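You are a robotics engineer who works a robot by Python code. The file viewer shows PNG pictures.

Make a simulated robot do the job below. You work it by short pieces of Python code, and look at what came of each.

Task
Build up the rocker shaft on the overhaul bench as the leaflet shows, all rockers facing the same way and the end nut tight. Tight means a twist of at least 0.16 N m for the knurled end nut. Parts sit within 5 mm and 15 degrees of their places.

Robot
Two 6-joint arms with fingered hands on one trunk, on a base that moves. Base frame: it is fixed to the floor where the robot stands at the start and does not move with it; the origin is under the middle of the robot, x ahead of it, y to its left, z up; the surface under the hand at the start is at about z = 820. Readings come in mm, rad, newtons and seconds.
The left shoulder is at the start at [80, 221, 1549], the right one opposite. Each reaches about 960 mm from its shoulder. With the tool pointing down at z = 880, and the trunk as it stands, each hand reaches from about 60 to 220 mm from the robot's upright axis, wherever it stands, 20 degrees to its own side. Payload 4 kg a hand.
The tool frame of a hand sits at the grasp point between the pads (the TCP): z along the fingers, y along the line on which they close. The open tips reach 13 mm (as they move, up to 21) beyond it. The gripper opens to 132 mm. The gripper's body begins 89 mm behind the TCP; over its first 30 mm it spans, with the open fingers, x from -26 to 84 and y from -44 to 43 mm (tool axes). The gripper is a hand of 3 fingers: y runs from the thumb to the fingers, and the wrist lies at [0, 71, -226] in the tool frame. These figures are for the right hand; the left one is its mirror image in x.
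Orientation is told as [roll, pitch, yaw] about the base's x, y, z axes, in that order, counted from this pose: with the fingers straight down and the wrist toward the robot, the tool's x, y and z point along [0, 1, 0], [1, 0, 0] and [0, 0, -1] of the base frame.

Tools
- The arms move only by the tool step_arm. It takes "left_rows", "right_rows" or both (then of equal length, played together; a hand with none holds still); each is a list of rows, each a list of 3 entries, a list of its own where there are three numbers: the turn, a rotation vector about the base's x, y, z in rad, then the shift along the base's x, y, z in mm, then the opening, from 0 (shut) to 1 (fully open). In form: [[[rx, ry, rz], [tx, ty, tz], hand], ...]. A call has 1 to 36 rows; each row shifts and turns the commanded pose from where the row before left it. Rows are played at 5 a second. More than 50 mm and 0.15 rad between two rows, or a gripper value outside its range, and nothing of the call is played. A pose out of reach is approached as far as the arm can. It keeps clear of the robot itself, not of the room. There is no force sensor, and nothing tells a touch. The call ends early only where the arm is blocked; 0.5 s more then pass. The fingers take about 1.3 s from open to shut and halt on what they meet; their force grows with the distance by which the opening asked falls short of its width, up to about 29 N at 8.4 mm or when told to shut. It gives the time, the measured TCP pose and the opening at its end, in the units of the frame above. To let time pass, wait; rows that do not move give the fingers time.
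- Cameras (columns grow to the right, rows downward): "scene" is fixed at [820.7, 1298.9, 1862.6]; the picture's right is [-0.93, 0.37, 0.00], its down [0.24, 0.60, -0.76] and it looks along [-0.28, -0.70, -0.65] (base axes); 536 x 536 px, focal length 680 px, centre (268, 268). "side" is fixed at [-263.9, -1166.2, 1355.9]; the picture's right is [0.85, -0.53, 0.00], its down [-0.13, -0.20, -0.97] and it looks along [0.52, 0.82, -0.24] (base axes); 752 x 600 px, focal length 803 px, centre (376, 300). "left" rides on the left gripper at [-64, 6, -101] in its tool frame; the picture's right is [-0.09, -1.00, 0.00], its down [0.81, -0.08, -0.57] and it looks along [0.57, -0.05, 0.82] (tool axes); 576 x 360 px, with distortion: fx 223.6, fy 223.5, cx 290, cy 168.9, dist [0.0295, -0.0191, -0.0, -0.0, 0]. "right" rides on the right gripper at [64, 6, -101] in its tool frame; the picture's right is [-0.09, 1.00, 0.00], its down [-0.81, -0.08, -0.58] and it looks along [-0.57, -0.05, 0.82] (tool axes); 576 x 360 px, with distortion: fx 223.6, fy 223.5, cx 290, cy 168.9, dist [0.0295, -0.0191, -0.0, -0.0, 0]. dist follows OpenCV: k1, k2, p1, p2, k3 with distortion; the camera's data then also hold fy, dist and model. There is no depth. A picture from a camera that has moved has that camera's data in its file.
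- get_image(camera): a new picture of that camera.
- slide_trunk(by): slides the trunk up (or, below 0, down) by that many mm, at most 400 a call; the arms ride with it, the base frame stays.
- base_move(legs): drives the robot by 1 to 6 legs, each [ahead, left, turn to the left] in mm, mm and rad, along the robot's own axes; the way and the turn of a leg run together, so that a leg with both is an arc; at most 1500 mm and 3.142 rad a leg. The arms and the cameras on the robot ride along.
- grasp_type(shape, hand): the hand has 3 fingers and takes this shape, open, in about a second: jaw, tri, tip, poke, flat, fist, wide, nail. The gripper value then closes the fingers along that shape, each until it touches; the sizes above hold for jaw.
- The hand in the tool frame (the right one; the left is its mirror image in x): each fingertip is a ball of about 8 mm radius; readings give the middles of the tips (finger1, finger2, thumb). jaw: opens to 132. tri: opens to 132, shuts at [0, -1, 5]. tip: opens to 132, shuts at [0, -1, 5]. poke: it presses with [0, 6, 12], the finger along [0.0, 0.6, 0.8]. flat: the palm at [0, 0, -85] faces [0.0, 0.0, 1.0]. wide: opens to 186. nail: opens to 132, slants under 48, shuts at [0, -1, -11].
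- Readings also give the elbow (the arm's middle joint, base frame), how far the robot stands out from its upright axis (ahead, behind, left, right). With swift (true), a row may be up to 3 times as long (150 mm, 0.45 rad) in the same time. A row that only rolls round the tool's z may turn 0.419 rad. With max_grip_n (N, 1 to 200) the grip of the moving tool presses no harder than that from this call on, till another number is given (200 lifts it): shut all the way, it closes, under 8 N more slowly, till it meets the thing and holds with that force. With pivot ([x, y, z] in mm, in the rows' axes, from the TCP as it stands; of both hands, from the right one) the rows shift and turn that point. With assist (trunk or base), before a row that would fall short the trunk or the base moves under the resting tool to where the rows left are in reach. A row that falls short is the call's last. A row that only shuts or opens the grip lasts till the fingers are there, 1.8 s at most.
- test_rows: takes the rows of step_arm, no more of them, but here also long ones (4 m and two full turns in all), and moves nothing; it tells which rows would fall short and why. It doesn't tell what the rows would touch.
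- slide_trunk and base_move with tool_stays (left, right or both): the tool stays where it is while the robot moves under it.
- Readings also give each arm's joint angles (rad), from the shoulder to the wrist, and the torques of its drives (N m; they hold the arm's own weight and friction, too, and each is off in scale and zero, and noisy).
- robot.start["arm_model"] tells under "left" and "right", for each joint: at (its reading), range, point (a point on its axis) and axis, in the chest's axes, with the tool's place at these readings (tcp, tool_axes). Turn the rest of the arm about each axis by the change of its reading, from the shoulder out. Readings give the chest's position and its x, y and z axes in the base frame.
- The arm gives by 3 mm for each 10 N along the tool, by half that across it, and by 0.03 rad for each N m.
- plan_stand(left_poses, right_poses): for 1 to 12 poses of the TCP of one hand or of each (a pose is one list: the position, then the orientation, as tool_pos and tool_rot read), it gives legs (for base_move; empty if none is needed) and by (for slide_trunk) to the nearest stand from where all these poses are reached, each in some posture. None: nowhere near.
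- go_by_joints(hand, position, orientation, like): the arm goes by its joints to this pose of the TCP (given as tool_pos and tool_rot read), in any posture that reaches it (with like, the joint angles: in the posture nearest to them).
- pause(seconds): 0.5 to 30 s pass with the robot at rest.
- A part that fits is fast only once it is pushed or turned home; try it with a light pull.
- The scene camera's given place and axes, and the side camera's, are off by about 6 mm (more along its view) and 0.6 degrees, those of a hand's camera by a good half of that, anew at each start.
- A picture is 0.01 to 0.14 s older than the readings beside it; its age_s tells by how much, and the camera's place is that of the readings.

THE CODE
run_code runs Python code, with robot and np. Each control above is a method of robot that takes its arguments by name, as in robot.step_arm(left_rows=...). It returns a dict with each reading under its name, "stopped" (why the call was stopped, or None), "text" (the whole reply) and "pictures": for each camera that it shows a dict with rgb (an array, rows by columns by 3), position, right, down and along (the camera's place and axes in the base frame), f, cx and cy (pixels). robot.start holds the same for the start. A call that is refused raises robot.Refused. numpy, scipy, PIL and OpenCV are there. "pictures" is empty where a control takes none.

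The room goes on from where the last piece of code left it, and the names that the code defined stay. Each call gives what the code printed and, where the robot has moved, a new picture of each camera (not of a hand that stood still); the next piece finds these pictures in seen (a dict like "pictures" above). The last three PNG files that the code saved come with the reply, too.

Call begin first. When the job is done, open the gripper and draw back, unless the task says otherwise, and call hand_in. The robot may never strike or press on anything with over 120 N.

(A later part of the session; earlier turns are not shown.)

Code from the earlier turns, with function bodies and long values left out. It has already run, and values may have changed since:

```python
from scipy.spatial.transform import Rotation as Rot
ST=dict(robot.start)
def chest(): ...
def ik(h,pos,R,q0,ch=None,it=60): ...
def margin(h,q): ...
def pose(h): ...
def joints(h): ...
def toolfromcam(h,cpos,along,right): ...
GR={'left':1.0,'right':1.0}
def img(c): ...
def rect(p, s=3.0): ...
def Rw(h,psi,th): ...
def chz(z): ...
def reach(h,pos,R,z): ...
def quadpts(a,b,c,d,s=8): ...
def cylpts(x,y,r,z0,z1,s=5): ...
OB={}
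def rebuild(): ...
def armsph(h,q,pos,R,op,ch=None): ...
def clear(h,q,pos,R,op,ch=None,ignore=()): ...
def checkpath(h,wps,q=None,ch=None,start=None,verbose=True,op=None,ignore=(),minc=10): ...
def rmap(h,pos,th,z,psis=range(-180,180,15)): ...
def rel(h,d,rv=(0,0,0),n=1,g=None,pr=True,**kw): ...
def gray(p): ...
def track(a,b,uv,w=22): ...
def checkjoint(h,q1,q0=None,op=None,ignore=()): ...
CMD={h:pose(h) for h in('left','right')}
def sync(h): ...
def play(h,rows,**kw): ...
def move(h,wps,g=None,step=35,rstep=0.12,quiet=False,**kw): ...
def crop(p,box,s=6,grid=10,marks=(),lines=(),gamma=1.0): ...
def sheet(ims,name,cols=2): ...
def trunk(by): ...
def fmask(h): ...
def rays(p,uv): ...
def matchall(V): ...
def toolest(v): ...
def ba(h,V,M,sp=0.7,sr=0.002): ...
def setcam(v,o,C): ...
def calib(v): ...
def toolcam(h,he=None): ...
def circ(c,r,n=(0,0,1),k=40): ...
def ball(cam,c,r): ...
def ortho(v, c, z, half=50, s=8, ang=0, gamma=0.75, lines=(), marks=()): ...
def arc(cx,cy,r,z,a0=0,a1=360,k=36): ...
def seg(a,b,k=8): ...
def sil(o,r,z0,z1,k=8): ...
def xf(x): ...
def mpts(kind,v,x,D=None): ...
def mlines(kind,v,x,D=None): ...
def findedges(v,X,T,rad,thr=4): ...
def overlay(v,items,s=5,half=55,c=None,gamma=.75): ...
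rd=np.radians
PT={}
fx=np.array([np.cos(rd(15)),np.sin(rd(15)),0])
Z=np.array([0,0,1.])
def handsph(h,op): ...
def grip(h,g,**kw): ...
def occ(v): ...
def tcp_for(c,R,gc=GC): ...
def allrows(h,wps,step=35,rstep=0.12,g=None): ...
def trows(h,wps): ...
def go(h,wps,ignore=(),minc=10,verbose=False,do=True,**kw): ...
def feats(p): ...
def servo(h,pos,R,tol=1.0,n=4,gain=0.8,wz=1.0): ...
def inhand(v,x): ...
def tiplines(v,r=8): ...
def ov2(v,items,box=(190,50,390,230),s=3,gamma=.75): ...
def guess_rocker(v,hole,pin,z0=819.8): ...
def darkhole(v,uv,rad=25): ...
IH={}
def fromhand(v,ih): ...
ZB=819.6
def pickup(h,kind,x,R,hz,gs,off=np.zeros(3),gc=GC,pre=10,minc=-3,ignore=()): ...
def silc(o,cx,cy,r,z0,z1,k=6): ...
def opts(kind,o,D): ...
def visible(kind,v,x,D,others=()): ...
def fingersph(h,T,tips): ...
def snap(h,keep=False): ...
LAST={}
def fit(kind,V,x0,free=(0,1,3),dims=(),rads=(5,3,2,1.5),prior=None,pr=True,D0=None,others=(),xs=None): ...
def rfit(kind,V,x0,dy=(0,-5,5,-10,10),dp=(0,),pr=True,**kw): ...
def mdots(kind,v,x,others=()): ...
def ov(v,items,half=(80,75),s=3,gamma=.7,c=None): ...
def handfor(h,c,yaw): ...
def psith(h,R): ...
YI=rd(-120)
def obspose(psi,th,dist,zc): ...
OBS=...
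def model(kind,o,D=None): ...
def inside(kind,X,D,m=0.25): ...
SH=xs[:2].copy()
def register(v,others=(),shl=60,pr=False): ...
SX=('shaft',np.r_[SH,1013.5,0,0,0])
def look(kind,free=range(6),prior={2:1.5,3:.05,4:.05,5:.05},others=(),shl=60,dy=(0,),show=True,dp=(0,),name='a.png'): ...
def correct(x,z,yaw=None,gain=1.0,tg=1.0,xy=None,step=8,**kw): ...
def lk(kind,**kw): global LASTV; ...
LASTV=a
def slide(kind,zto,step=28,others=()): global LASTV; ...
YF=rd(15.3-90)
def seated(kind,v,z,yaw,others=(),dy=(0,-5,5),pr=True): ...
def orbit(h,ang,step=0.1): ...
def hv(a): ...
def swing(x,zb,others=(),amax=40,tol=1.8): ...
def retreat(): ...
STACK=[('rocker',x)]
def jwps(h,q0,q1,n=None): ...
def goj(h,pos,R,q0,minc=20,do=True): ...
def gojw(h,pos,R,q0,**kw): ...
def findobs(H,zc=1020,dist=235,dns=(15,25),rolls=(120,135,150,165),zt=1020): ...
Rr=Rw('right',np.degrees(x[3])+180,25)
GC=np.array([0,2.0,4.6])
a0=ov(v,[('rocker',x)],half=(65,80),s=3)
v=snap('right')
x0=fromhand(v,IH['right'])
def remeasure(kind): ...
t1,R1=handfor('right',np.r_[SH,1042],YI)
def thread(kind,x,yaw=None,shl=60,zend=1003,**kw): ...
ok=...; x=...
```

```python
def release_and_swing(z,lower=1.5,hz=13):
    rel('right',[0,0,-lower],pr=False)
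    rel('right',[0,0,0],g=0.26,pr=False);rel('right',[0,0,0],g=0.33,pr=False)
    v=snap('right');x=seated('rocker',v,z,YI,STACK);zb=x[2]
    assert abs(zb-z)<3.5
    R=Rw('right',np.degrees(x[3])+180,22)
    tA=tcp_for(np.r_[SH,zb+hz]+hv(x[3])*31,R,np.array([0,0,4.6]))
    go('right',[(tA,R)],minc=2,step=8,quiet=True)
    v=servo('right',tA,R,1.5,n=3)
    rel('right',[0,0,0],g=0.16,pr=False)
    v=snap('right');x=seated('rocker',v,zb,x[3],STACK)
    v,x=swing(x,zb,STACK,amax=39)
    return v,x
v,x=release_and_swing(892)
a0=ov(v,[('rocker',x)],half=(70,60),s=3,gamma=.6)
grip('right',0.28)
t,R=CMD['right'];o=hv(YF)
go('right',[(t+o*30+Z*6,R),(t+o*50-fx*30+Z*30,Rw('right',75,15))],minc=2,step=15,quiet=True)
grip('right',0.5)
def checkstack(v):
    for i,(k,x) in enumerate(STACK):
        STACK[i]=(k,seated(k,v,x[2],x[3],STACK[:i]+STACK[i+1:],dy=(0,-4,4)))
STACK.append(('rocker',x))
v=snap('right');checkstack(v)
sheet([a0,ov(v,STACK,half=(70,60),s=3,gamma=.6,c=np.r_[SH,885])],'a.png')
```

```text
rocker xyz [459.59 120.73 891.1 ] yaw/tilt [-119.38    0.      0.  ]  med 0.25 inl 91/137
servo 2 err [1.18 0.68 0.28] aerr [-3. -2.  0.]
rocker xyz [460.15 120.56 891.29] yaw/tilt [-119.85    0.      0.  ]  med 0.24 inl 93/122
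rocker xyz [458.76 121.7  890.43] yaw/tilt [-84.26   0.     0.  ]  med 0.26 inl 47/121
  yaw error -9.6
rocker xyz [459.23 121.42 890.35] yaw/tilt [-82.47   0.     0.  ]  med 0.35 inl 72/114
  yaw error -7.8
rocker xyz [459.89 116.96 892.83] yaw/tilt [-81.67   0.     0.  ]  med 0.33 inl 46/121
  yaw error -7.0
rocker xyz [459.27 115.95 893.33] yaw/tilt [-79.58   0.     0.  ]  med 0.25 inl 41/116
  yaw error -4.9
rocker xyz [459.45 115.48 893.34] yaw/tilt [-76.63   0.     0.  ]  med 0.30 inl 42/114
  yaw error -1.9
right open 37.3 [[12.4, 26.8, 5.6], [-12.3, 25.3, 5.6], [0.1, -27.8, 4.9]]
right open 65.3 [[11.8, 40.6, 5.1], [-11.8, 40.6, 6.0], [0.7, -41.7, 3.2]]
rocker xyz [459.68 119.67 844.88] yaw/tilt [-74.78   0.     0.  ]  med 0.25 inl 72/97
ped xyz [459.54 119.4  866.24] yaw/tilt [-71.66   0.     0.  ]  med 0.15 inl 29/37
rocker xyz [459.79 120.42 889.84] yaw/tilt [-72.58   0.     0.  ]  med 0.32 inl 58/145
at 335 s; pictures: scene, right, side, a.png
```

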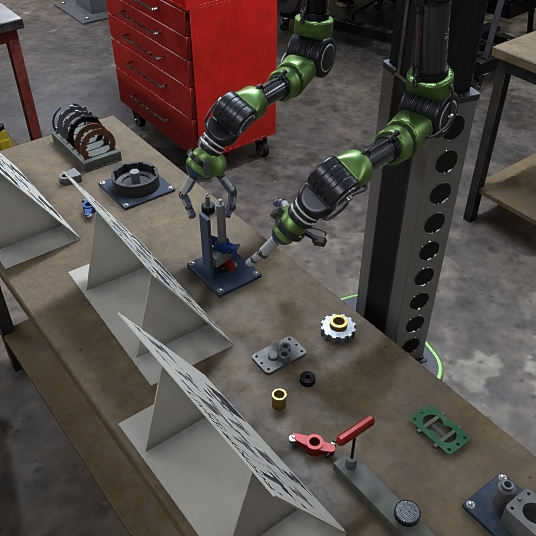

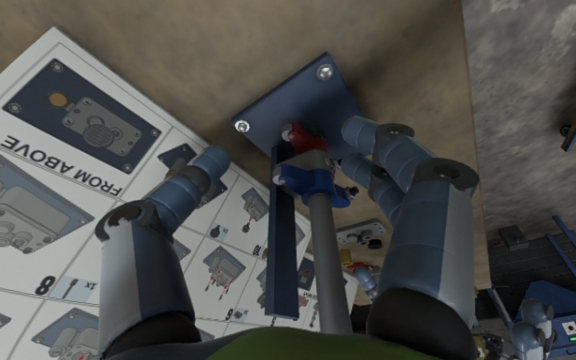

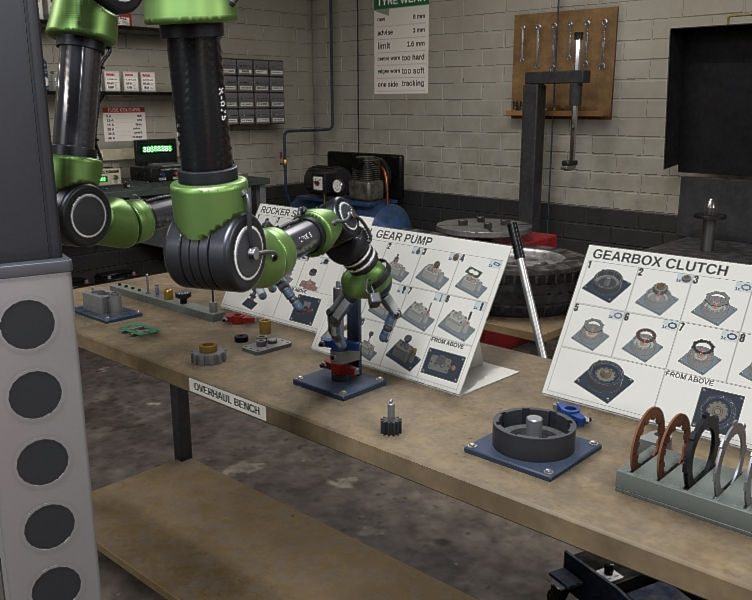

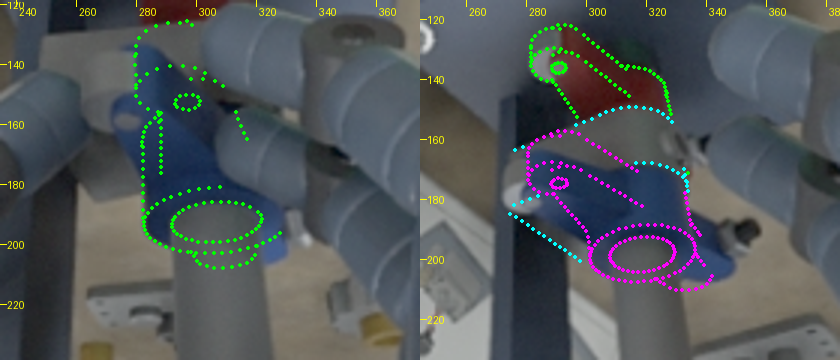

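```python
b=snap('left');b['position']=b['position']+[-0.4,1.6,-0.8]
x=rfit('rocker',[v,b],np.r_[SH,891,YF,0,0],dy=range(-10,41,5),free=(2,3),prior={2:2},others=[SX]+STACK[:2],rads=(3,2,1.5))
STACK[2]=('rocker',x)
sheet([ov(v,[STACK[2]],half=(60,50),s=4,gamma=.55),ov(b,[STACK[2]],half=(40,33),s=6,gamma=.55)],'a.png')
```

```text
rocker xyz [459.38 119.75 890.69] yaw/tilt [-56.3   0.    0. ]  med 0.32 inl 169/222
at 335 s; pictures: a.png
```

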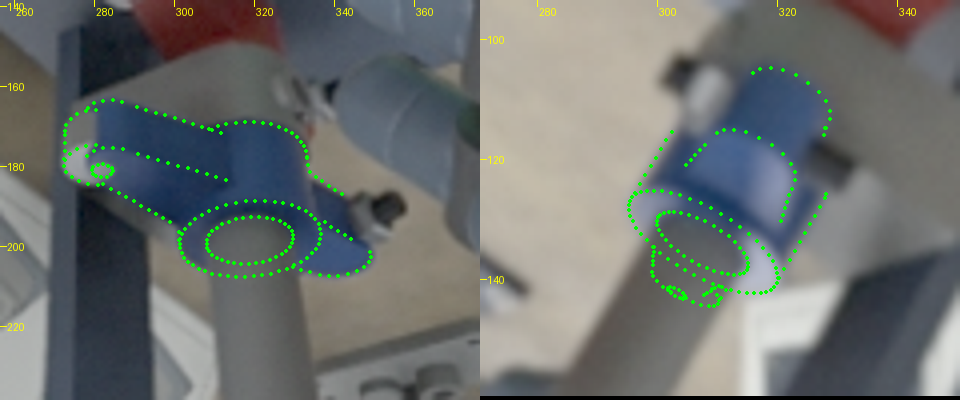

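```python
S0=np.r_[SH,0];fx=hv(rd(15.3));fr=hv(YF)
def yaw2(i,dy=range(-12,13,4),show=None):
    a=snap('right');b=snap('left');k,x=STACK[i];oth=STACK[:i]+STACK[i+1:]
    for u in(a,b): register(u,STACK,shl=100)
    x=rfit(k,[a,b],np.r_[SH,x[2],x[3],0,0],dy=dy,free=(2,3),prior={2:1.5},others=[SX]+oth,rads=(3,2,1.5))
    STACK[i]=(k,x);print('  yaw error %.1f'%np.degrees(x[3]-YF))
    if show: sheet([ov(a,[STACK[i]],half=(60,50),s=4,gamma=.55),ov(b,[STACK[i]],half=(40,33),s=6,gamma=.55)],show)
    return x
Rn=Rw('right',88,20);tip=np.array(ST['right_fingertips'][2])
def thumb_at(lat,f,z): return (S0+fr*lat+fx*f+Z*z-Rn@tip,Rn)
zt=891+10.5
go('right',[thumb_at(75,38,zt+20),thumb_at(65,38,zt),thumb_at(40,37,zt)],minc=3,step=15,verbose=True)
v=servo('right',*thumb_at(40,37,zt),1.5,n=2)
go('right',[thumb_at(40,23,zt)],minc=3,step=4)
STACK[2][1][3]=YF+rd(6)
x=yaw2(2,show='a.png')
```

```text
wp [474.  58. 925.] [-0.57  0.    0.    1.57 -0.2  -0.83 -2.33] err 0.000 mg 0.67 {'shaft': 35, 'post': 48}
  wp [471.  68. 905.] [-0.59  0.02  0.    1.5  -0.24 -0.78 -2.28] err 0.000 mg 0.72 {'shaft': 28, 'post': 38}
  wp [464.  92. 905.] [-0.65  0.04  0.    1.47 -0.29 -0.79 -2.2 ] err 0.000 mg 0.81 {'shaft': 19, 'post': 13}
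  ok True min margin 0.67 max jump 0.09
right at [464.5  92.4 906.3] err [0.57 0.45 1.55] aerr [-3.  4. -2.] open 65.4 t 337.3
servo 0 err [0.55 0.24 0.94] aerr [-3.  4. -2.]
right at [451.6  87.9 906.1] err [ 1.17 -0.36  1.35] aerr [-1.  2. -2.] open 66.0 t 338.5
rocker xyz [459.38 119.75 890.32] yaw/tilt [-67.27   0.     0.  ]  med 0.40 inl 120/231
  yaw error 7.4
at 338 s; pictures: scene, right, side, a.png
```

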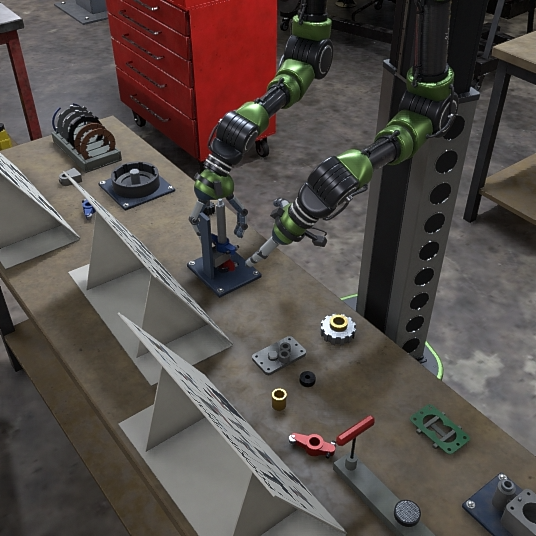

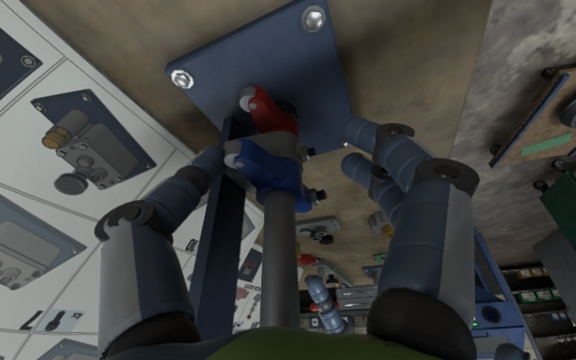

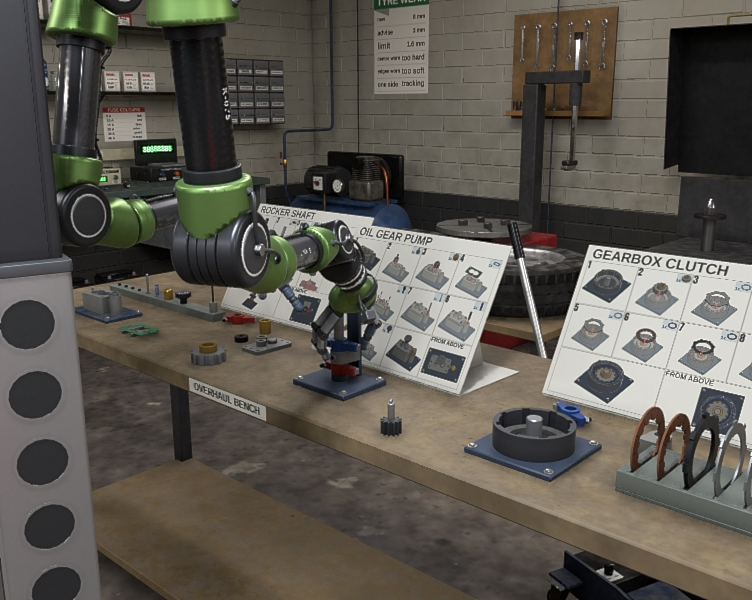

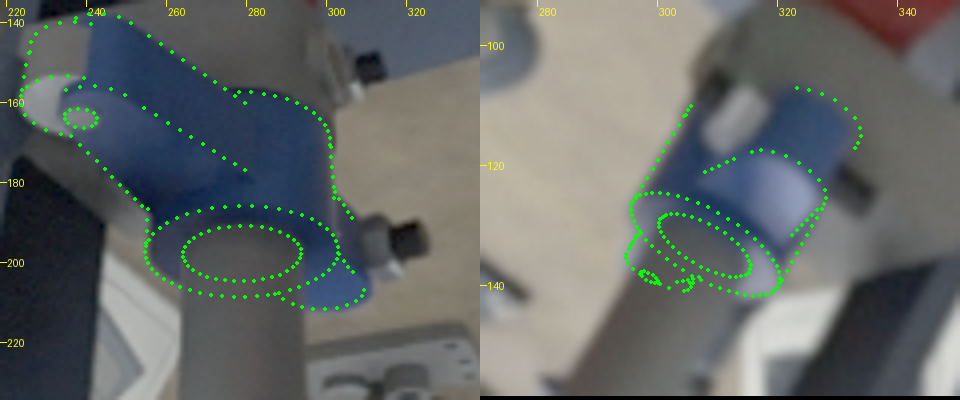

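```python
go('right',[thumb_at(40,18,zt)],minc=3,step=3)
STACK[2][1][3]=YF;x=yaw2(2,dy=(-6,-3,0,3,6))
go('right',[thumb_at(44,25,zt),thumb_at(75,28,zt+8),thumb_at(120,20,zt+70)],minc=3,step=15)
x=yaw2(2,dy=(-6,-3,0,3,6),show='a.png')
go('left',[([410,320,1000],Rw('left',-15,20)),([450,500,960],Rw('left',-10,20))],quiet=True)
grip('left',0.40)
xs=PT['sp'];Rl=Rw('left',-10,25);tg=tcp_for([xs[0],xs[1],ZB+19],Rl)
go('left',[(tg+[0,0,45],Rl)],verbose=True)
v=snap('left');xs=rfit('spacer',[v],xs,free=(0,1));print(LAST['score'])
go('left',[(tg,Rl)],verbose=True,minc=-3,do=False)
```

```text
right at [445.9  87.4 906.7] err [0.3  0.46 1.95] aerr [-3.  4. -2.] open 66.0 t 339.2
rocker xyz [459.38 119.75 891.04] yaw/tilt [-75.44   0.     0.  ]  med 0.36 inl 144/238
  yaw error -0.7
right at [469.1   8.3 976.3] err [ 0.46 -2.    1.55] aerr [-1.  4. -2.] open 66.0 t 341.7
rocker xyz [459.38 119.75 890.9 ] yaw/tilt [-75.22   0.     0.  ]  med 0.37 inl 142/243
  yaw error -0.5
left open 52.4 [[-12.5, 34.0, 4.7], [12.6, 33.9, 5.3], [-0.4, -34.9, 4.0]]
  wp [489. 531. 888.] [ 0.7   0.08  0.    1.36 -0.27 -0.66 -2.14] err 0.000 mg 0.86 {'cover': 42, 'bench': 49}
  ok True min margin 0.80 max jump 0.07
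left at [489.5 538.2 885.6] err [ 0.32  6.7  -2.17] aerr [-2.  2. -4.] open 53.0 t 349.0
spacer xyz [490.56 530.53 819.65] yaw/tilt [0. 0. 0.]  med 0.27 inl 101/115
74.3803731792018
  wp [489. 531. 843.] [ 0.7   0.12  0.    1.17 -0.33 -0.52 -2.06] err 0.000 mg 0.94 {'cover': 17, 'bench': 4}
  ok True min margin 0.86 max jump 0.07
at 349 s; pictures: scene, right, left, side, a.png
```

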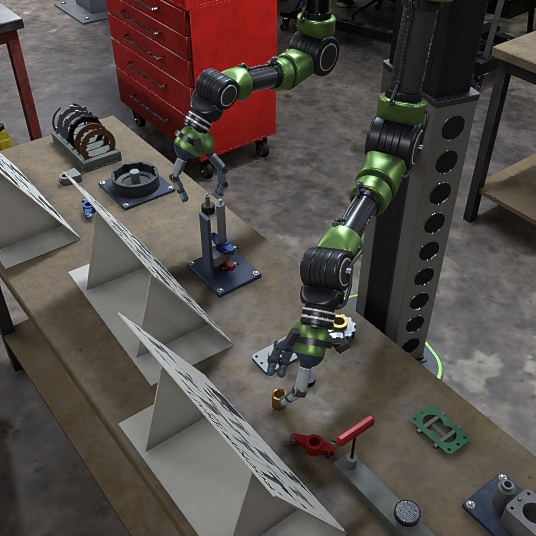

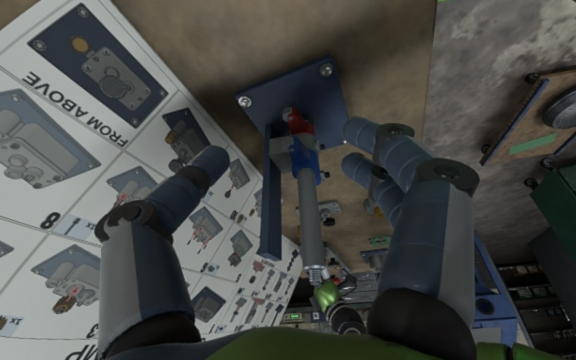

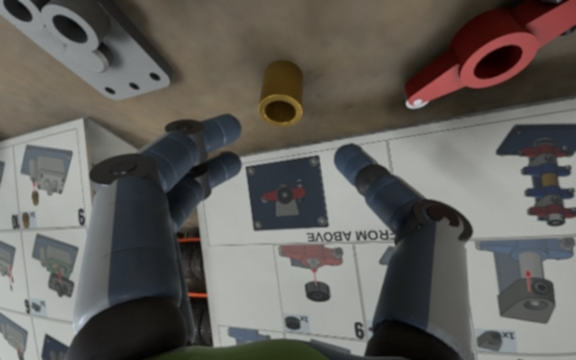

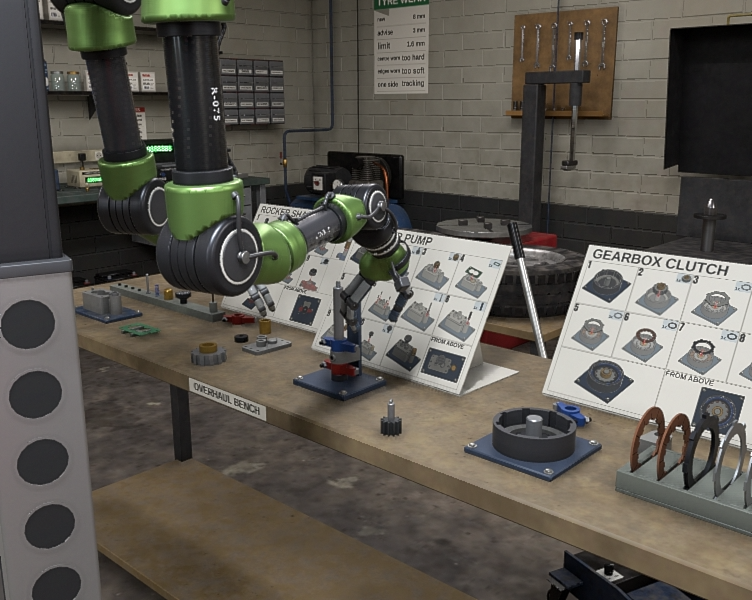

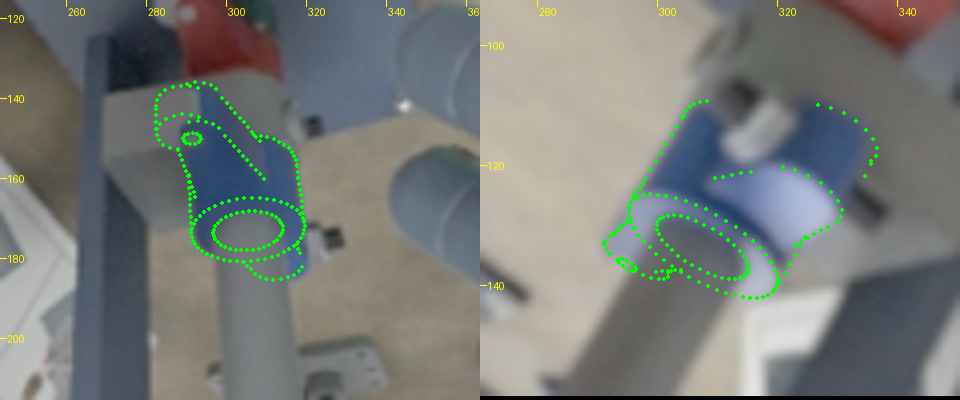

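```python
v=servo('left',tg+[0,0,40],Rl,2,n=3)
v,x=pickup('left','spacer',xs,Rl,19,(0.31,0.25,0.20,0.155),gc=np.array([0,1.5,4.6]),pre=16)
a0=ov(v,[('spacer',x)],half=(65,70),s=3)
rel('left',[0,0,16],n=2,pr=False);rel('left',[0,0,40],n=2,pr=False)
v=snap('left');x0=fromhand(v,IH['left']);print(x0[:3],np.degrees(x0[3:]))
x=fit('spacer',[v],x0,free=(0,1,2,4,5),prior={2:1.5,4:.1,5:.1});IH['left']=inhand(v,x);print(ST['left_opening'],v['tips'])
sheet([a0,ov(v,[('spacer',x)],half=(65,70),s=3)],'a.png')
```

```text
servo 1 err [0.59 0.34 1.62] aerr [-1.  0. -3.]
servo 1 err [-0.12  0.59  0.89] aerr [-1.  1. -4.]
spacer xyz [492.5 530.1 819.6] yaw/tilt [0. 0. 0.]  med 0.36 inl 76/115
residual [ 0.62  0.64 -0.5 ] 1
spacer xyz [493.8  528.49 819.6 ] yaw/tilt [0. 0. 0.]  med 0.48 inl 44/93
held: open 22.9 [-11.8  19.9   5.3  12.1  17.9   4.5   0.1 -17.8   3.1] in hand [-6.76  2.46 23.34]
[493.07 528.2  873.45] [ 0.01  0.05 -0.01]
spacer xyz [490.64 528.88 875.8 ] yaw/tilt [ 0.01 -0.21 -3.45]  med 0.30 inl 76/104
22.9 [[-11.8  19.9   5.3]
 [ 11.6  18.5   5.3]
 [ -0.3 -19.1   3.7]]
at 360 s; pictures: scene, left, side, a.png
```

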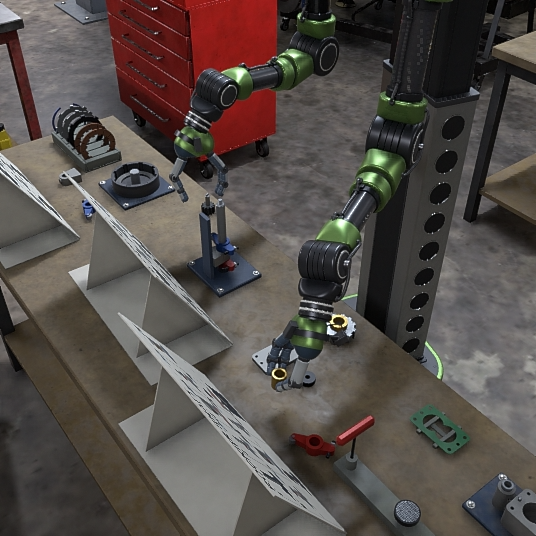

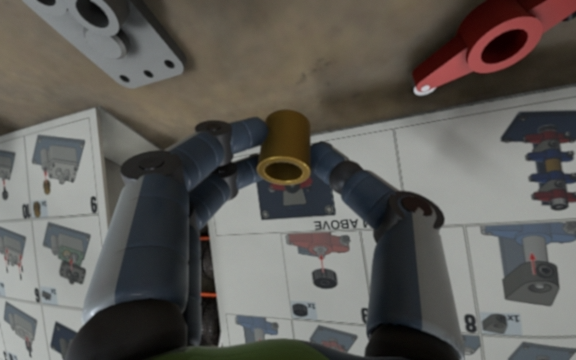

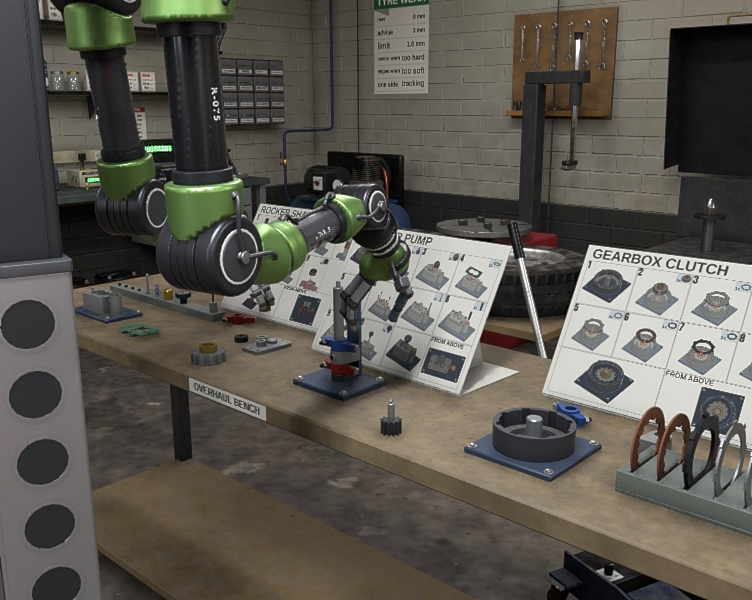

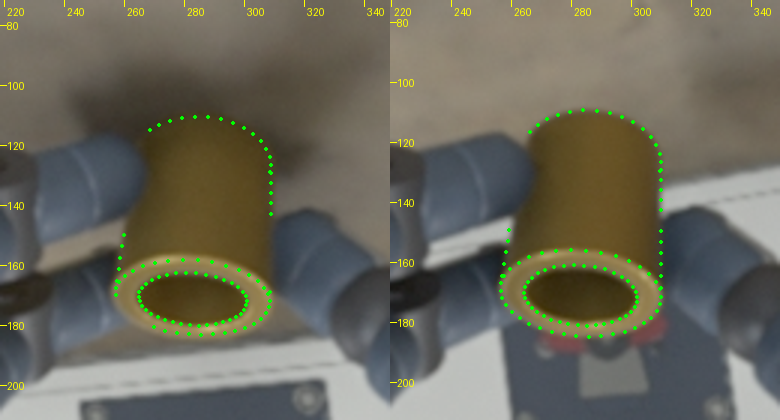

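```python
HH='left'
def oth(h): return 'left' if h=='right' else 'right'
def look(kind,free=None,prior=None,others=(),shl=60,dy=(0,),show=True,dp=(0,),name='a.png'):
    sym=kind in('spacer','nut')
    free=free or ((0,1,2,4,5) if sym else range(6));prior=prior or ({2:1.5,4:.05,5:.05} if sym else {2:1.5,3:.05,4:.05,5:.05})
    a=snap(HH);b=snap(oth(HH))
    xp=fromhand(a,IH[HH])
    for v in(a,b): register(v,[(kind,xp)]+list(others),shl)
    xp=fromhand(a,IH[HH])
    x=rfit(kind,[a,b],xp,dy=dy,dp=dp,free=free,prior=prior,others=[SX]+list(others),rads=(3,2,1.5),pr=False)
    print('off %s z %.1f yaw/tilt %s'%(x[:2]-SH,x[2],np.degrees(x[3:])),'sc %.0f'%LAST['score'],'shifts',np.round(a['dlat'],1),np.round(b['dlat'],1),'in hand',inhand(a,x)[0])
    if show: sheet([ov(a,[(kind,x),SX]+list(others),half=(60,70),s=3,c=x[:3]+[0,0,2]),ov(b,[(kind,x),SX]+list(others),half=(45,38),s=5.5,c=x[:3]+[0,0,0])],name)
    return a,b,x
def lk(kind,**kw):
    global LASTV
    a,b,x=look(kind,**kw);LASTV=a;IH[HH]=inhand(a,x);return x
def correct(x,z,yaw=None,gain=1.0,tg=1.0,xy=None,step=8,**kw):
    c,Q=xf(x);t,R=LASTV['T'];xy=SH if xy is None else xy
    rv=-np.array([x[4],x[5],0])*tg
    if yaw is not None: rv[2]=(yaw-x[3]+np.pi)%(2*np.pi)-np.pi
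    dR=Rot.from_rotvec(rv).as_matrix()
    d=np.r_[(xy-c[:2])*gain,0]+(dR@(t-c)-(t-c));dz=z-c[2]
    n=max(1,int(np.ceil(abs(dz)/step)));g=GR[HH]
    play(HH,[[rv.tolist(),d.tolist(),g]]+([[[0,0,0],[0,0,dz/n],g]]*n if abs(dz)>.3 else []),**kw)
def thread(kind,x,yaw=None,shl=60,zend=1003,**kw):
    for attempt in range(3):
        for i in range(6):
            if np.linalg.norm(x[:2]-SH)<0.8 and np.degrees(np.hypot(x[4],x[5]))<1.1 and x[2]<1019.5: break
            correct(x,1017.5 if abs(x[2]-1017.5)>1.5 else x[2],yaw,gain=.6,tg=.6);x=lk(kind,show=False,shl=shl,**kw)
        rel(HH,[0,0,1010-x[2]],n=3,pr=False);x=lk(kind,show=False,shl=shl,**kw)
        if x[2]<1012.2:
            rel(HH,[0,0,zend-x[2]],n=3,pr=False);x=lk(kind,shl=shl,**kw)
            return x,x[2]<zend+2.5
        print('did not pass the shoulder');rel(HH,[0,0,7],n=2,pr=False);x=lk(kind,shl=shl,**kw)
    return x,False
def slide(kind,zto,step=28):
    global LASTV
    sym=kind in('spacer','nut')
    while True:
        a=snap(HH);xp=fromhand(a,IH[HH])
        x=fit(kind,[a],xp,free=(0,1,2,4,5) if sym else range(6),prior={0:2,1:2,2:2,4:.05,5:.05,**({} if sym else {3:.05})},others=[('shaft',np.r_[xp[:2],1013.5,0,0,0])],rads=(4,2.5,1.5),pr=False)
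        ih=inhand(a,x);dev=ih[0]-IH[HH][0];da=np.degrees(Rot.from_matrix(ih[1]@IH[HH][1].T).magnitude())
        lag=a['T'][0]-CMD[HH][0]
        print('z %.1f'%xp[2],'shift in hand',dev,'turn %.1f'%da,'lag',lag)
        LASTV=a
        if np.linalg.norm(dev)>3.5 or da>5 or lag[2]>5: print('CHECK');return x,False
        if xp[2]<zto+1.2: return x,True
        dz=max(zto-xp[2],-step);rel(HH,[0,0,dz],n=max(1,int(np.ceil(-dz/6))),pr=False)
def findobsR(H,zc=1020,dist=235,dns=(15,25),rolls=(165,180,195,210,225,240),zt=1020):
    out=[]
    cam=np.r_[SH,zc]+dist*hv(rd(H));d=np.r_[SH,zt]-cam;d/=np.linalg.norm(d)
    for dn in dns:
        al=Rot.from_rotvec(np.cross(d,-Z)/np.linalg.norm(np.cross(d,-Z))*rd(dn)).apply(d)
        for roll in rolls:
            right=Rot.from_rotvec(al*rd(roll)).apply(np.cross(al,Z));t,R=toolfromcam('right',cam,al,right)
            q,e=ik('right',t,R,[-0.4,-0.2,0,2,0,-1,-2],it=30)
            if e<2e-3 and margin('right',q)>.25 and q[1]>-0.4 and q[5]<-.35:
                c=clear('right',q,t,R,132);out.append((t,R));print(len(out)-1,H,dn,roll,t,q,{k:round(x) for k,x in c.items() if x<70})
    return out
C=findobsR(278,1025,215,dns=(20,))
go('right',[([470,-60,1000],Rw('right',75,20))],g=1.0)
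yawS=fromhand(v,IH['left'])[3]+rd(-20)
t1,R1=handfor('left',np.r_[SH,1040],yawS);print(t1,psith('left',R1))
go('left',[([450,480,980],None),([430,300,1070],R1),(t1+Z*6,R1),(t1,R1)],verbose=True,do=False)
checkpath('left',[(t1-[0,0,127],R1)],start=(t1,R1),q=ik('left',t1,R1,[-.3,0,0,2,-.6,-1.5,-1.6])[0]);
```

```text
0 278 20 210 [472.17  16.72 977.2 ] [-0.27  0.13  0.    1.55  0.35 -1.26 -2.61] {}
1 278 20 225 [471.15  16.79 977.73] [-0.26  0.22  0.    1.41  0.34 -1.42 -2.46] {}
2 278 20 240 [470.3   16.97 978.49] [-0.24  0.32  0.    1.23  0.35 -1.54 -2.33] {'shaft': 68}
right at [ 470.1  -61.6 1001.6] err [ 0.1 -1.6  1.6] aerr [-0.  4.  4.] open 130.9 t 360.9
[ 460.67  121.79 1061.68] (np.float64(-29.939181063966508), np.float64(21.52945164176867))
  wp [450. 480. 980.] [ 0.66 -0.12  0.    1.84 -0.23 -0.95 -2.19] err 0.000 mg 0.72 {}
  wp [ 430.  300. 1070.] [ 0.25 -0.3   0.    2.28 -0.28 -1.26 -2.22] err 0.000 mg 0.28 {}
  wp [ 461.  122. 1068.] [-0.4  -0.17  0.    2.17 -0.64 -1.54 -1.69] err 0.000 mg 0.40 {'shaft': 28}
  wp [ 461.  122. 1062.] [-0.4  -0.18  0.    2.16 -0.64 -1.53 -1.68] err 0.000 mg 0.41 {'shaft': 23}
  ok True min margin 0.28 max jump 0.07
  wp [461. 122. 935.] [-0.4  -0.22  0.    1.82 -0.68 -1.23 -1.45] err 0.000 mg 0.75 {'shaft': 1, 'post': 9}
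  ok False min margin 0.44 max jump 0.04
at 361 s; pictures: scene, right, side
```

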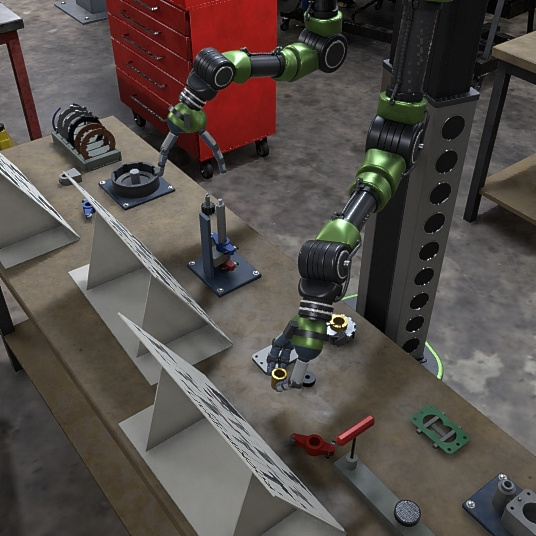

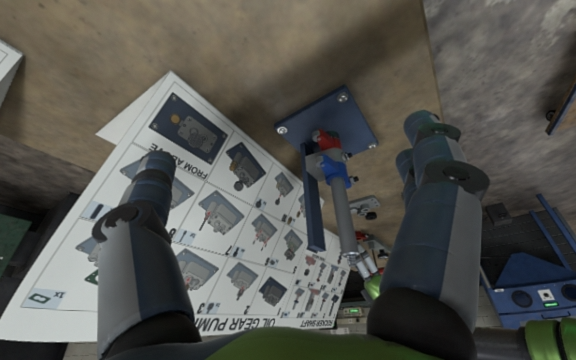

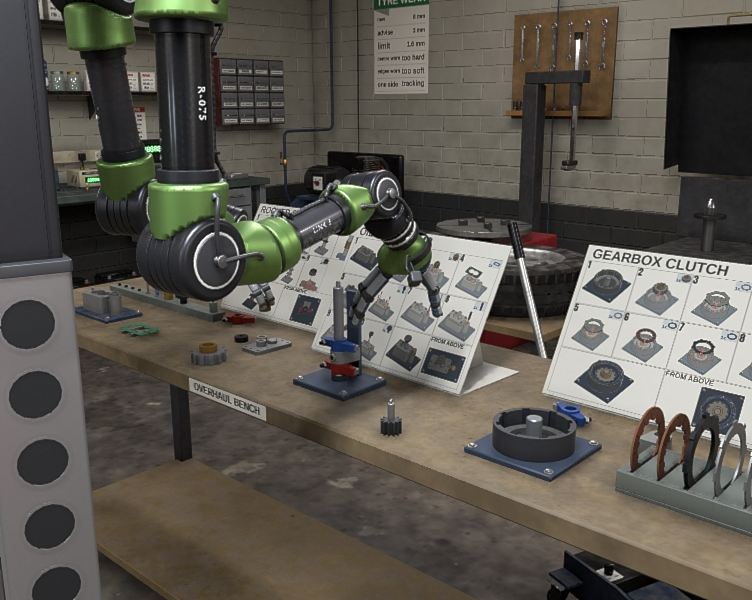

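```python
OBSR=C[0]
go('left',[([450,480,980],None),([430,300,1070],R1),(t1+Z*6,R1),(t1,R1)])
go('right',[OBSR])
x=lk('spacer',show=False,shl=85,dp=(0,1.5))
correct(x,1029);x=lk('spacer',show=False,shl=85)
correct(x,1018,gain=.8,tg=.7);x=lk('spacer',shl=85)
```

```text
left at [ 462.5  124.  1061.5] err [ 1.83  2.21 -0.18] aerr [ 1. -1. -0.] open 23.6 t 364.7
right at [471.   14.1 978.5] err [-1.17 -2.62  1.3 ] aerr [-4.  2.  3.] open 130.9 t 366.2
off [1.7  2.96] z 1037.8 yaw/tilt [-20.04   1.68   0.07] sc 91 shifts [ 0.7  0.4 -1.8] [ 1.3 -0.6  0.1] in hand [-8.68  2.09 19.93]
off [0.05 0.1 ] z 1029.4 yaw/tilt [-20.09   0.36   0.34] sc 80 shifts [ 1.4  0.1 -1.8] [ 1.3 -0.7  0.1] in hand [-8.89  1.97 19.66]
off [ 0.67 -0.94] z 1019.7 yaw/tilt [-20.11   0.37  -0.53] sc 73 shifts [ 0.5  0.5 -1.5] [ 1.3 -1.1  0.2] in hand [-8.85  1.77 19.46]
at 368 s; pictures: scene, right, left, side, a.png
```

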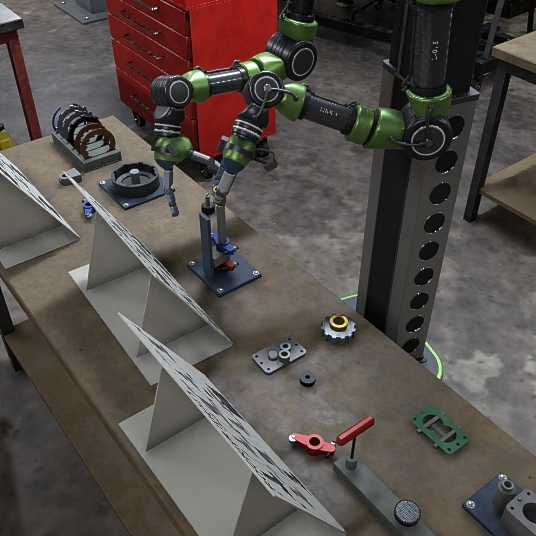

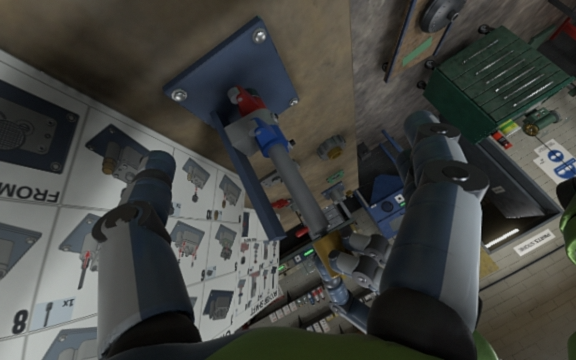

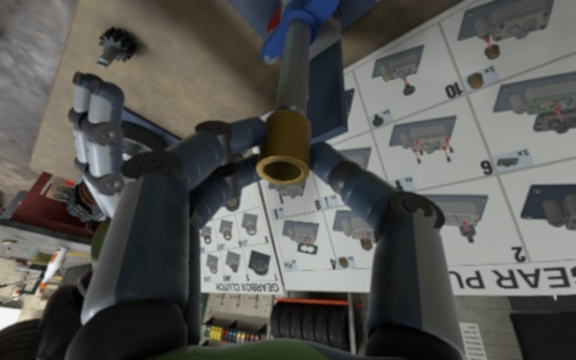

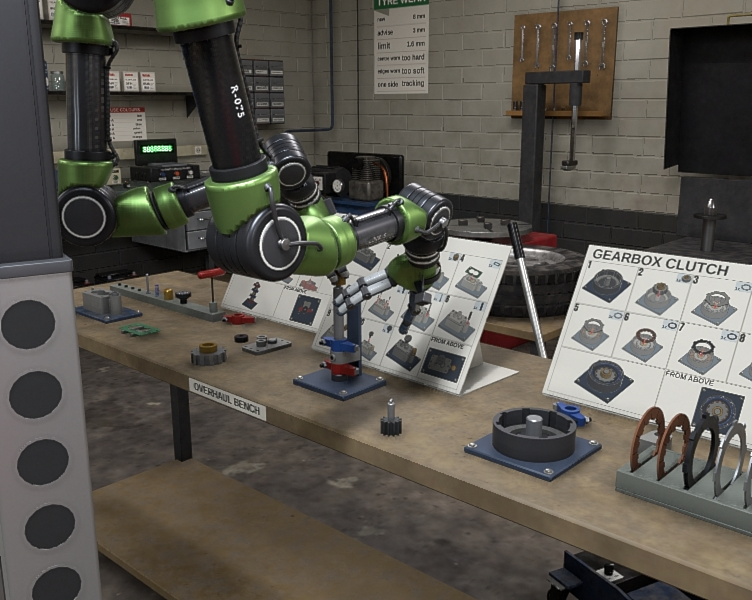

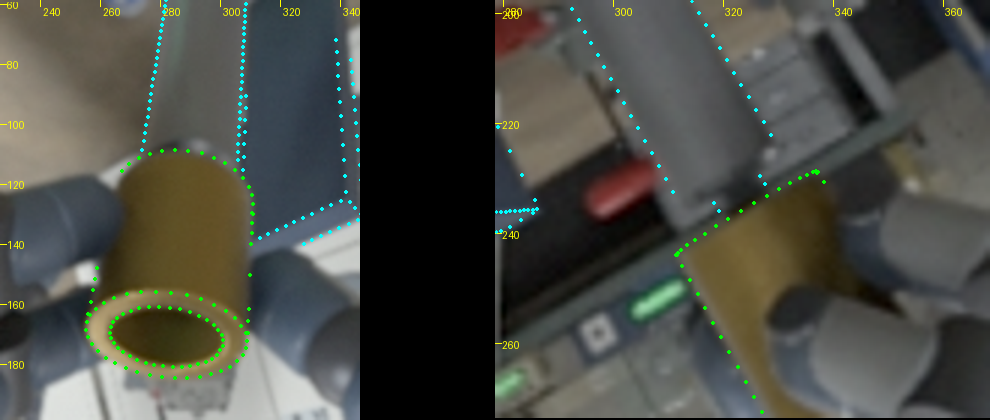

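```python
x,ok=thread('spacer',x,shl=85,zend=1002)
if ok:
    t,R=CMD['left'];okp,_,_=checkpath('left',[(t-[0,0,x[2]-913],R)],minc=-1)
    if okp: x,ok=slide('spacer',915,step=24)
```

```text
off [ 0.39 -0.16] z 1016.7 yaw/tilt [-20.16  -3.48  -0.36] sc 97 shifts [ 0.8  0.4 -2.1] [ 1.3 -1.1  0.2] in hand [-8.33  1.93 20.32]
off [-0.25  0.57] z 1016.3 yaw/tilt [-19.98  -0.7   -0.84] sc 80 shifts [ 1.2  0.1 -2.1] [ 1.4 -1.   0.2] in hand [-8.24  1.7  20.29]
off [0.33 0.02] z 1010.3 yaw/tilt [-19.98  -0.14   0.14] sc 80 shifts [ 0.6 -0.1 -2.8] [ 1.3 -0.9  0.2] in hand [-8.71  1.65 20.22]
off [ 0.52 -0.08] z 1002.5 yaw/tilt [-20.04   0.4   -1.67] sc 93 shifts [ 0.3  0.1 -1.4] [ 1.4 -0.9  0.2] in hand [-8.08  1.64 20.53]
  wp [458. 119. 935.] [-0.41 -0.22  0.    1.83 -0.68 -1.24 -1.44] err 0.000 mg 0.74 {'shaft': 0, 'post': 10, 'other': 38}
  ok True min margin 0.52 max jump 0.04
z 1003.9 shift in hand [ 1.17 -0.3   1.26] turn 0.8 lag [2.2  1.75 1.38]
z 977.7 shift in hand [ 0.76 -0.62  0.77] turn 1.4 lag [ 1.78  1.7  -0.81]
z 954.3 shift in hand [ 0.57 -0.66  0.51] turn 1.7 lag [ 2.16  1.77 -0.21]
z 931.4 shift in hand [ 0.24 -0.08 -0.08] turn 0.4 lag [2.14 2.76 0.88]
z 915.7 shift in hand [-0.19 -0.31 -0.31] turn 1.3 lag [1.8  1.37 1.63]
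at 378 s; pictures: scene, left, side, a.png
```

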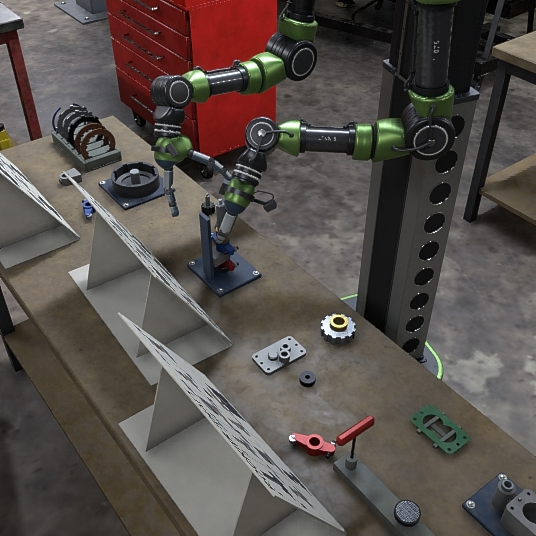

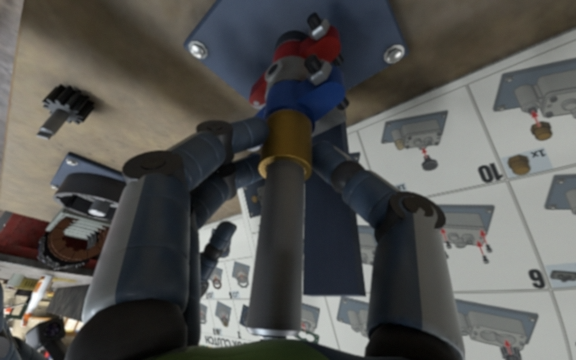

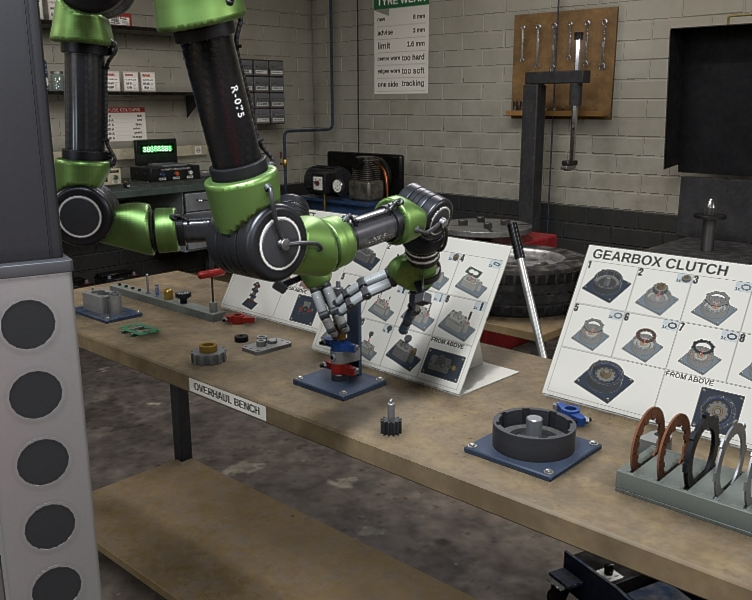

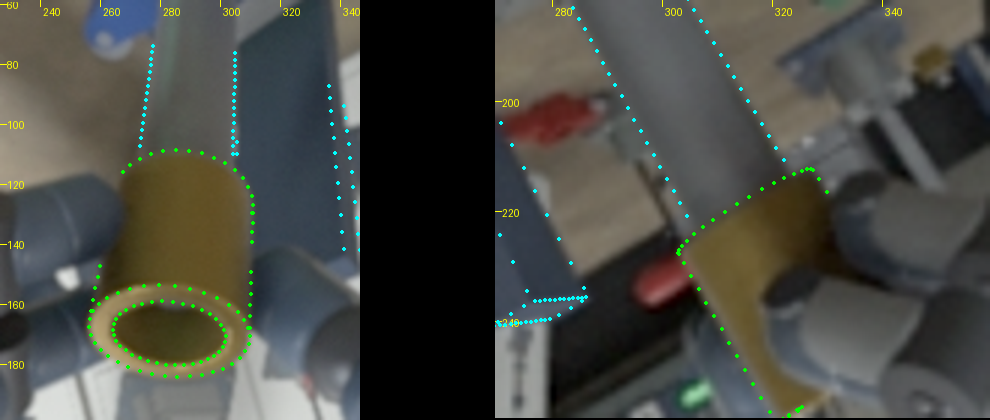

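```python
rel('left',[0,0,-1],pr=False)
grip('left',0.23);grip('left',0.31)
t,R=CMD['left'];fdir=hv(rd(psith('left',R)[0]))
go('left',[(t-fdir*25+Z*10,R),(t-fdir*60+Z*30,R)],minc=-1,step=12)
grip('left',0.6)
STACK.append(('spacer',np.r_[SH,913,0,0,0]))
a=snap('right');b=snap('left')
for u in(a,b): register(u,STACK,shl=60)
STACK[3]=('spacer',fit('spacer',[a,b],STACK[3][1],free=(2,),others=[SX]+STACK[:3]))
x=yaw2(2,dy=(-4,0,4));x=yaw2(0,dy=(-4,0,4))
OB['stack']=np.vstack([cylpts(*SH,17,830,945,4)]+[cylpts(*(SH+fr[:2]*s),8,850,908,4) for s in(-30,-20,20,30,39)]);rebuild()
go('left',[([420,320,1020],Rw('left',-15,20)),([420,480,1130],Rw('left',0,35)),([440,520,1260],Rw('left',10,55))],verbose=True)
go('right',[([490,-100,1030],Rw('right',70,10)),([600,-220,1130],Rw('right',55,15))],verbose=True,g=0.42)
```

```text
left open 28.8 [[-12.2, 23.5, 5.4], [11.7, 22.2, 5.1], [0.0, -24.2, 4.0]]
left open 40.2 [[-12.4, 27.7, 5.2], [12.0, 28.7, 4.9], [0.0, -29.6, 3.7]]
left at [408.2 151.1 965.2] err [1.86 1.8  0.04] aerr [-1.  2. -1.] open 40.7 t 382.0
left open 78.8 [[-12.1, 46.3, 6.5], [12.2, 46.5, 5.4], [0.1, -47.3, 4.4]]
spacer xyz [459.38 119.75 912.51] yaw/tilt [0. 0. 0.]  med 0.27 inl 80/99
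rocker xyz [459.38 119.75 891.34] yaw/tilt [-75.44   0.     0.  ]  med 0.29 inl 174/277
  yaw error -0.7
rocker xyz [459.38 119.75 845.41] yaw/tilt [-75.75   0.     0.  ]  med 0.33 inl 151/200
  yaw error -1.0
  wp [ 420.  320. 1020.] [ 0.2  -0.33  0.    2.17 -0.5  -1.25 -1.89] err 0.000 mg 0.40 {'shaft': 42, 'stack': 42}
  wp [ 420.  480. 1130.] [ 0.73 -0.18  0.    2.29 -0.2  -1.24 -2.09] err 0.000 mg 0.28 {}
  wp [ 440.  520. 1260.] [ 0.8  -0.07  0.    2.45 -0.16 -1.27 -1.87] err 0.000 mg 0.12 {}
  ok True min margin 0.12 max jump 0.05
left at [ 442.   522.4 1261.4] err [2.  2.4 1.4] aerr [-3.  4. -2.] open 79.5 t 387.3
  wp [ 490. -100. 1030.] [-0.32 -0.07  0.    1.98 -0.31 -1.27 -2.42] err 0.000 mg 0.58 {}
  wp [ 600. -220. 1130.] [ 0.02  0.23  0.    1.92 -0.2  -1.44 -2.5 ] err 0.000 mg 0.50 {}
  ok True min margin 0.42 max jump 0.07
right at [ 599.8 -222.5 1131.1] err [-0.2 -2.5  1.1] aerr [-1.  0.  0.] open 55.3 t 390.2
at 390 s; pictures: scene, right, left, side
```

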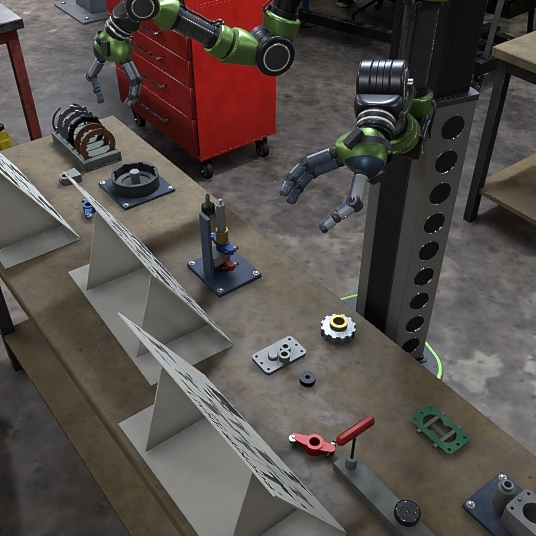

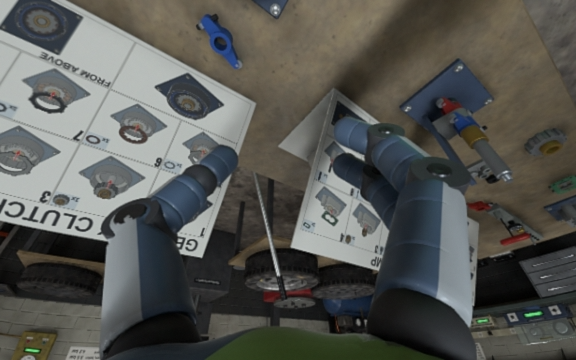

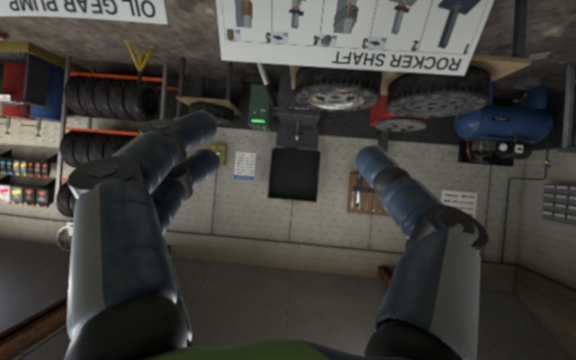

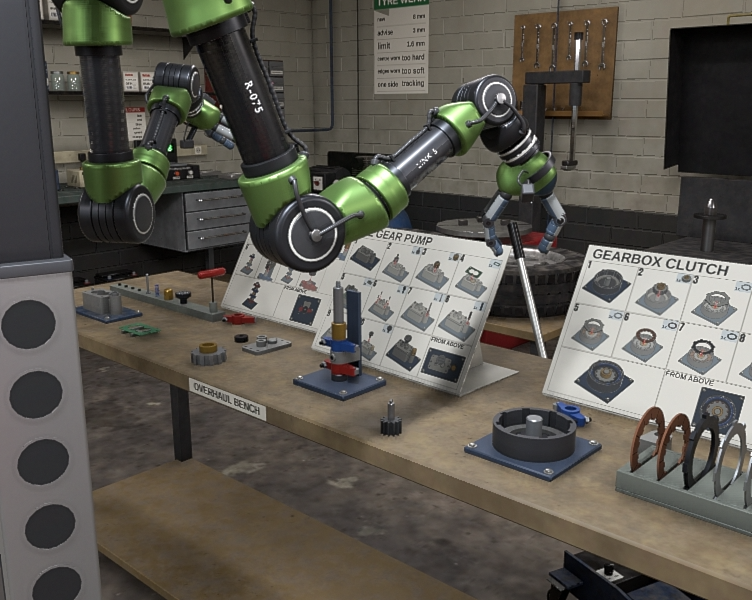

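```python
HH='right'
trunk(1445-ST['chest position'][2])
x=PT['b2'];Rr=Rw('right',np.degrees(x[3])-4,12);tg=tcp_for([x[0],x[1],ZB+14.5],Rr,GC)
go('right',[(tg+[0,0,100],Rr),(tg+[0,0,42],Rr)],verbose=True)
v=snap('right');x=rfit('rocker',[v],PT['b2'],dy=(0,));print(LAST['score'])
go('right',[(tg,Rr)],verbose=True,minc=-3,do=False)
```

```text
trunk [3.0, 1.2, 1442.8] None [ 441.8  519.4 1159.2] [ 600.8 -221.4 1030.9]
  wp [ 707. -249.  939.] [ 0.09  0.48  0.    1.3   0.01 -1.05 -2.83] err 0.000 mg 0.17 {}
  wp [ 707. -249.  881.] [ 0.09  0.48  0.    1.13  0.01 -0.88 -2.83] err 0.000 mg 0.17 {'drum': 34, 'bench': 44}
  ok True min margin 0.17 max jump 0.08
right at [ 705.6 -249.4  878.3] err [-1.65 -0.39 -2.3 ] aerr [3. 0. 2.] open 55.3 t 393.9
rocker xyz [ 705.88 -248.16  820.08] yaw/tilt [75.08  0.    0.  ]  med 0.21 inl 152/202
131.3589136144925
  wp [ 707. -249.  839.] [ 0.09  0.5   0.    0.97  0.01 -0.75 -2.83] err 0.000 mg 0.17 {'cluleaf': 35, 'drum': 17, 'bench': 2}
  ok True min margin 0.17 max jump 0.07
at 394 s; pictures: scene, right, left, side
```

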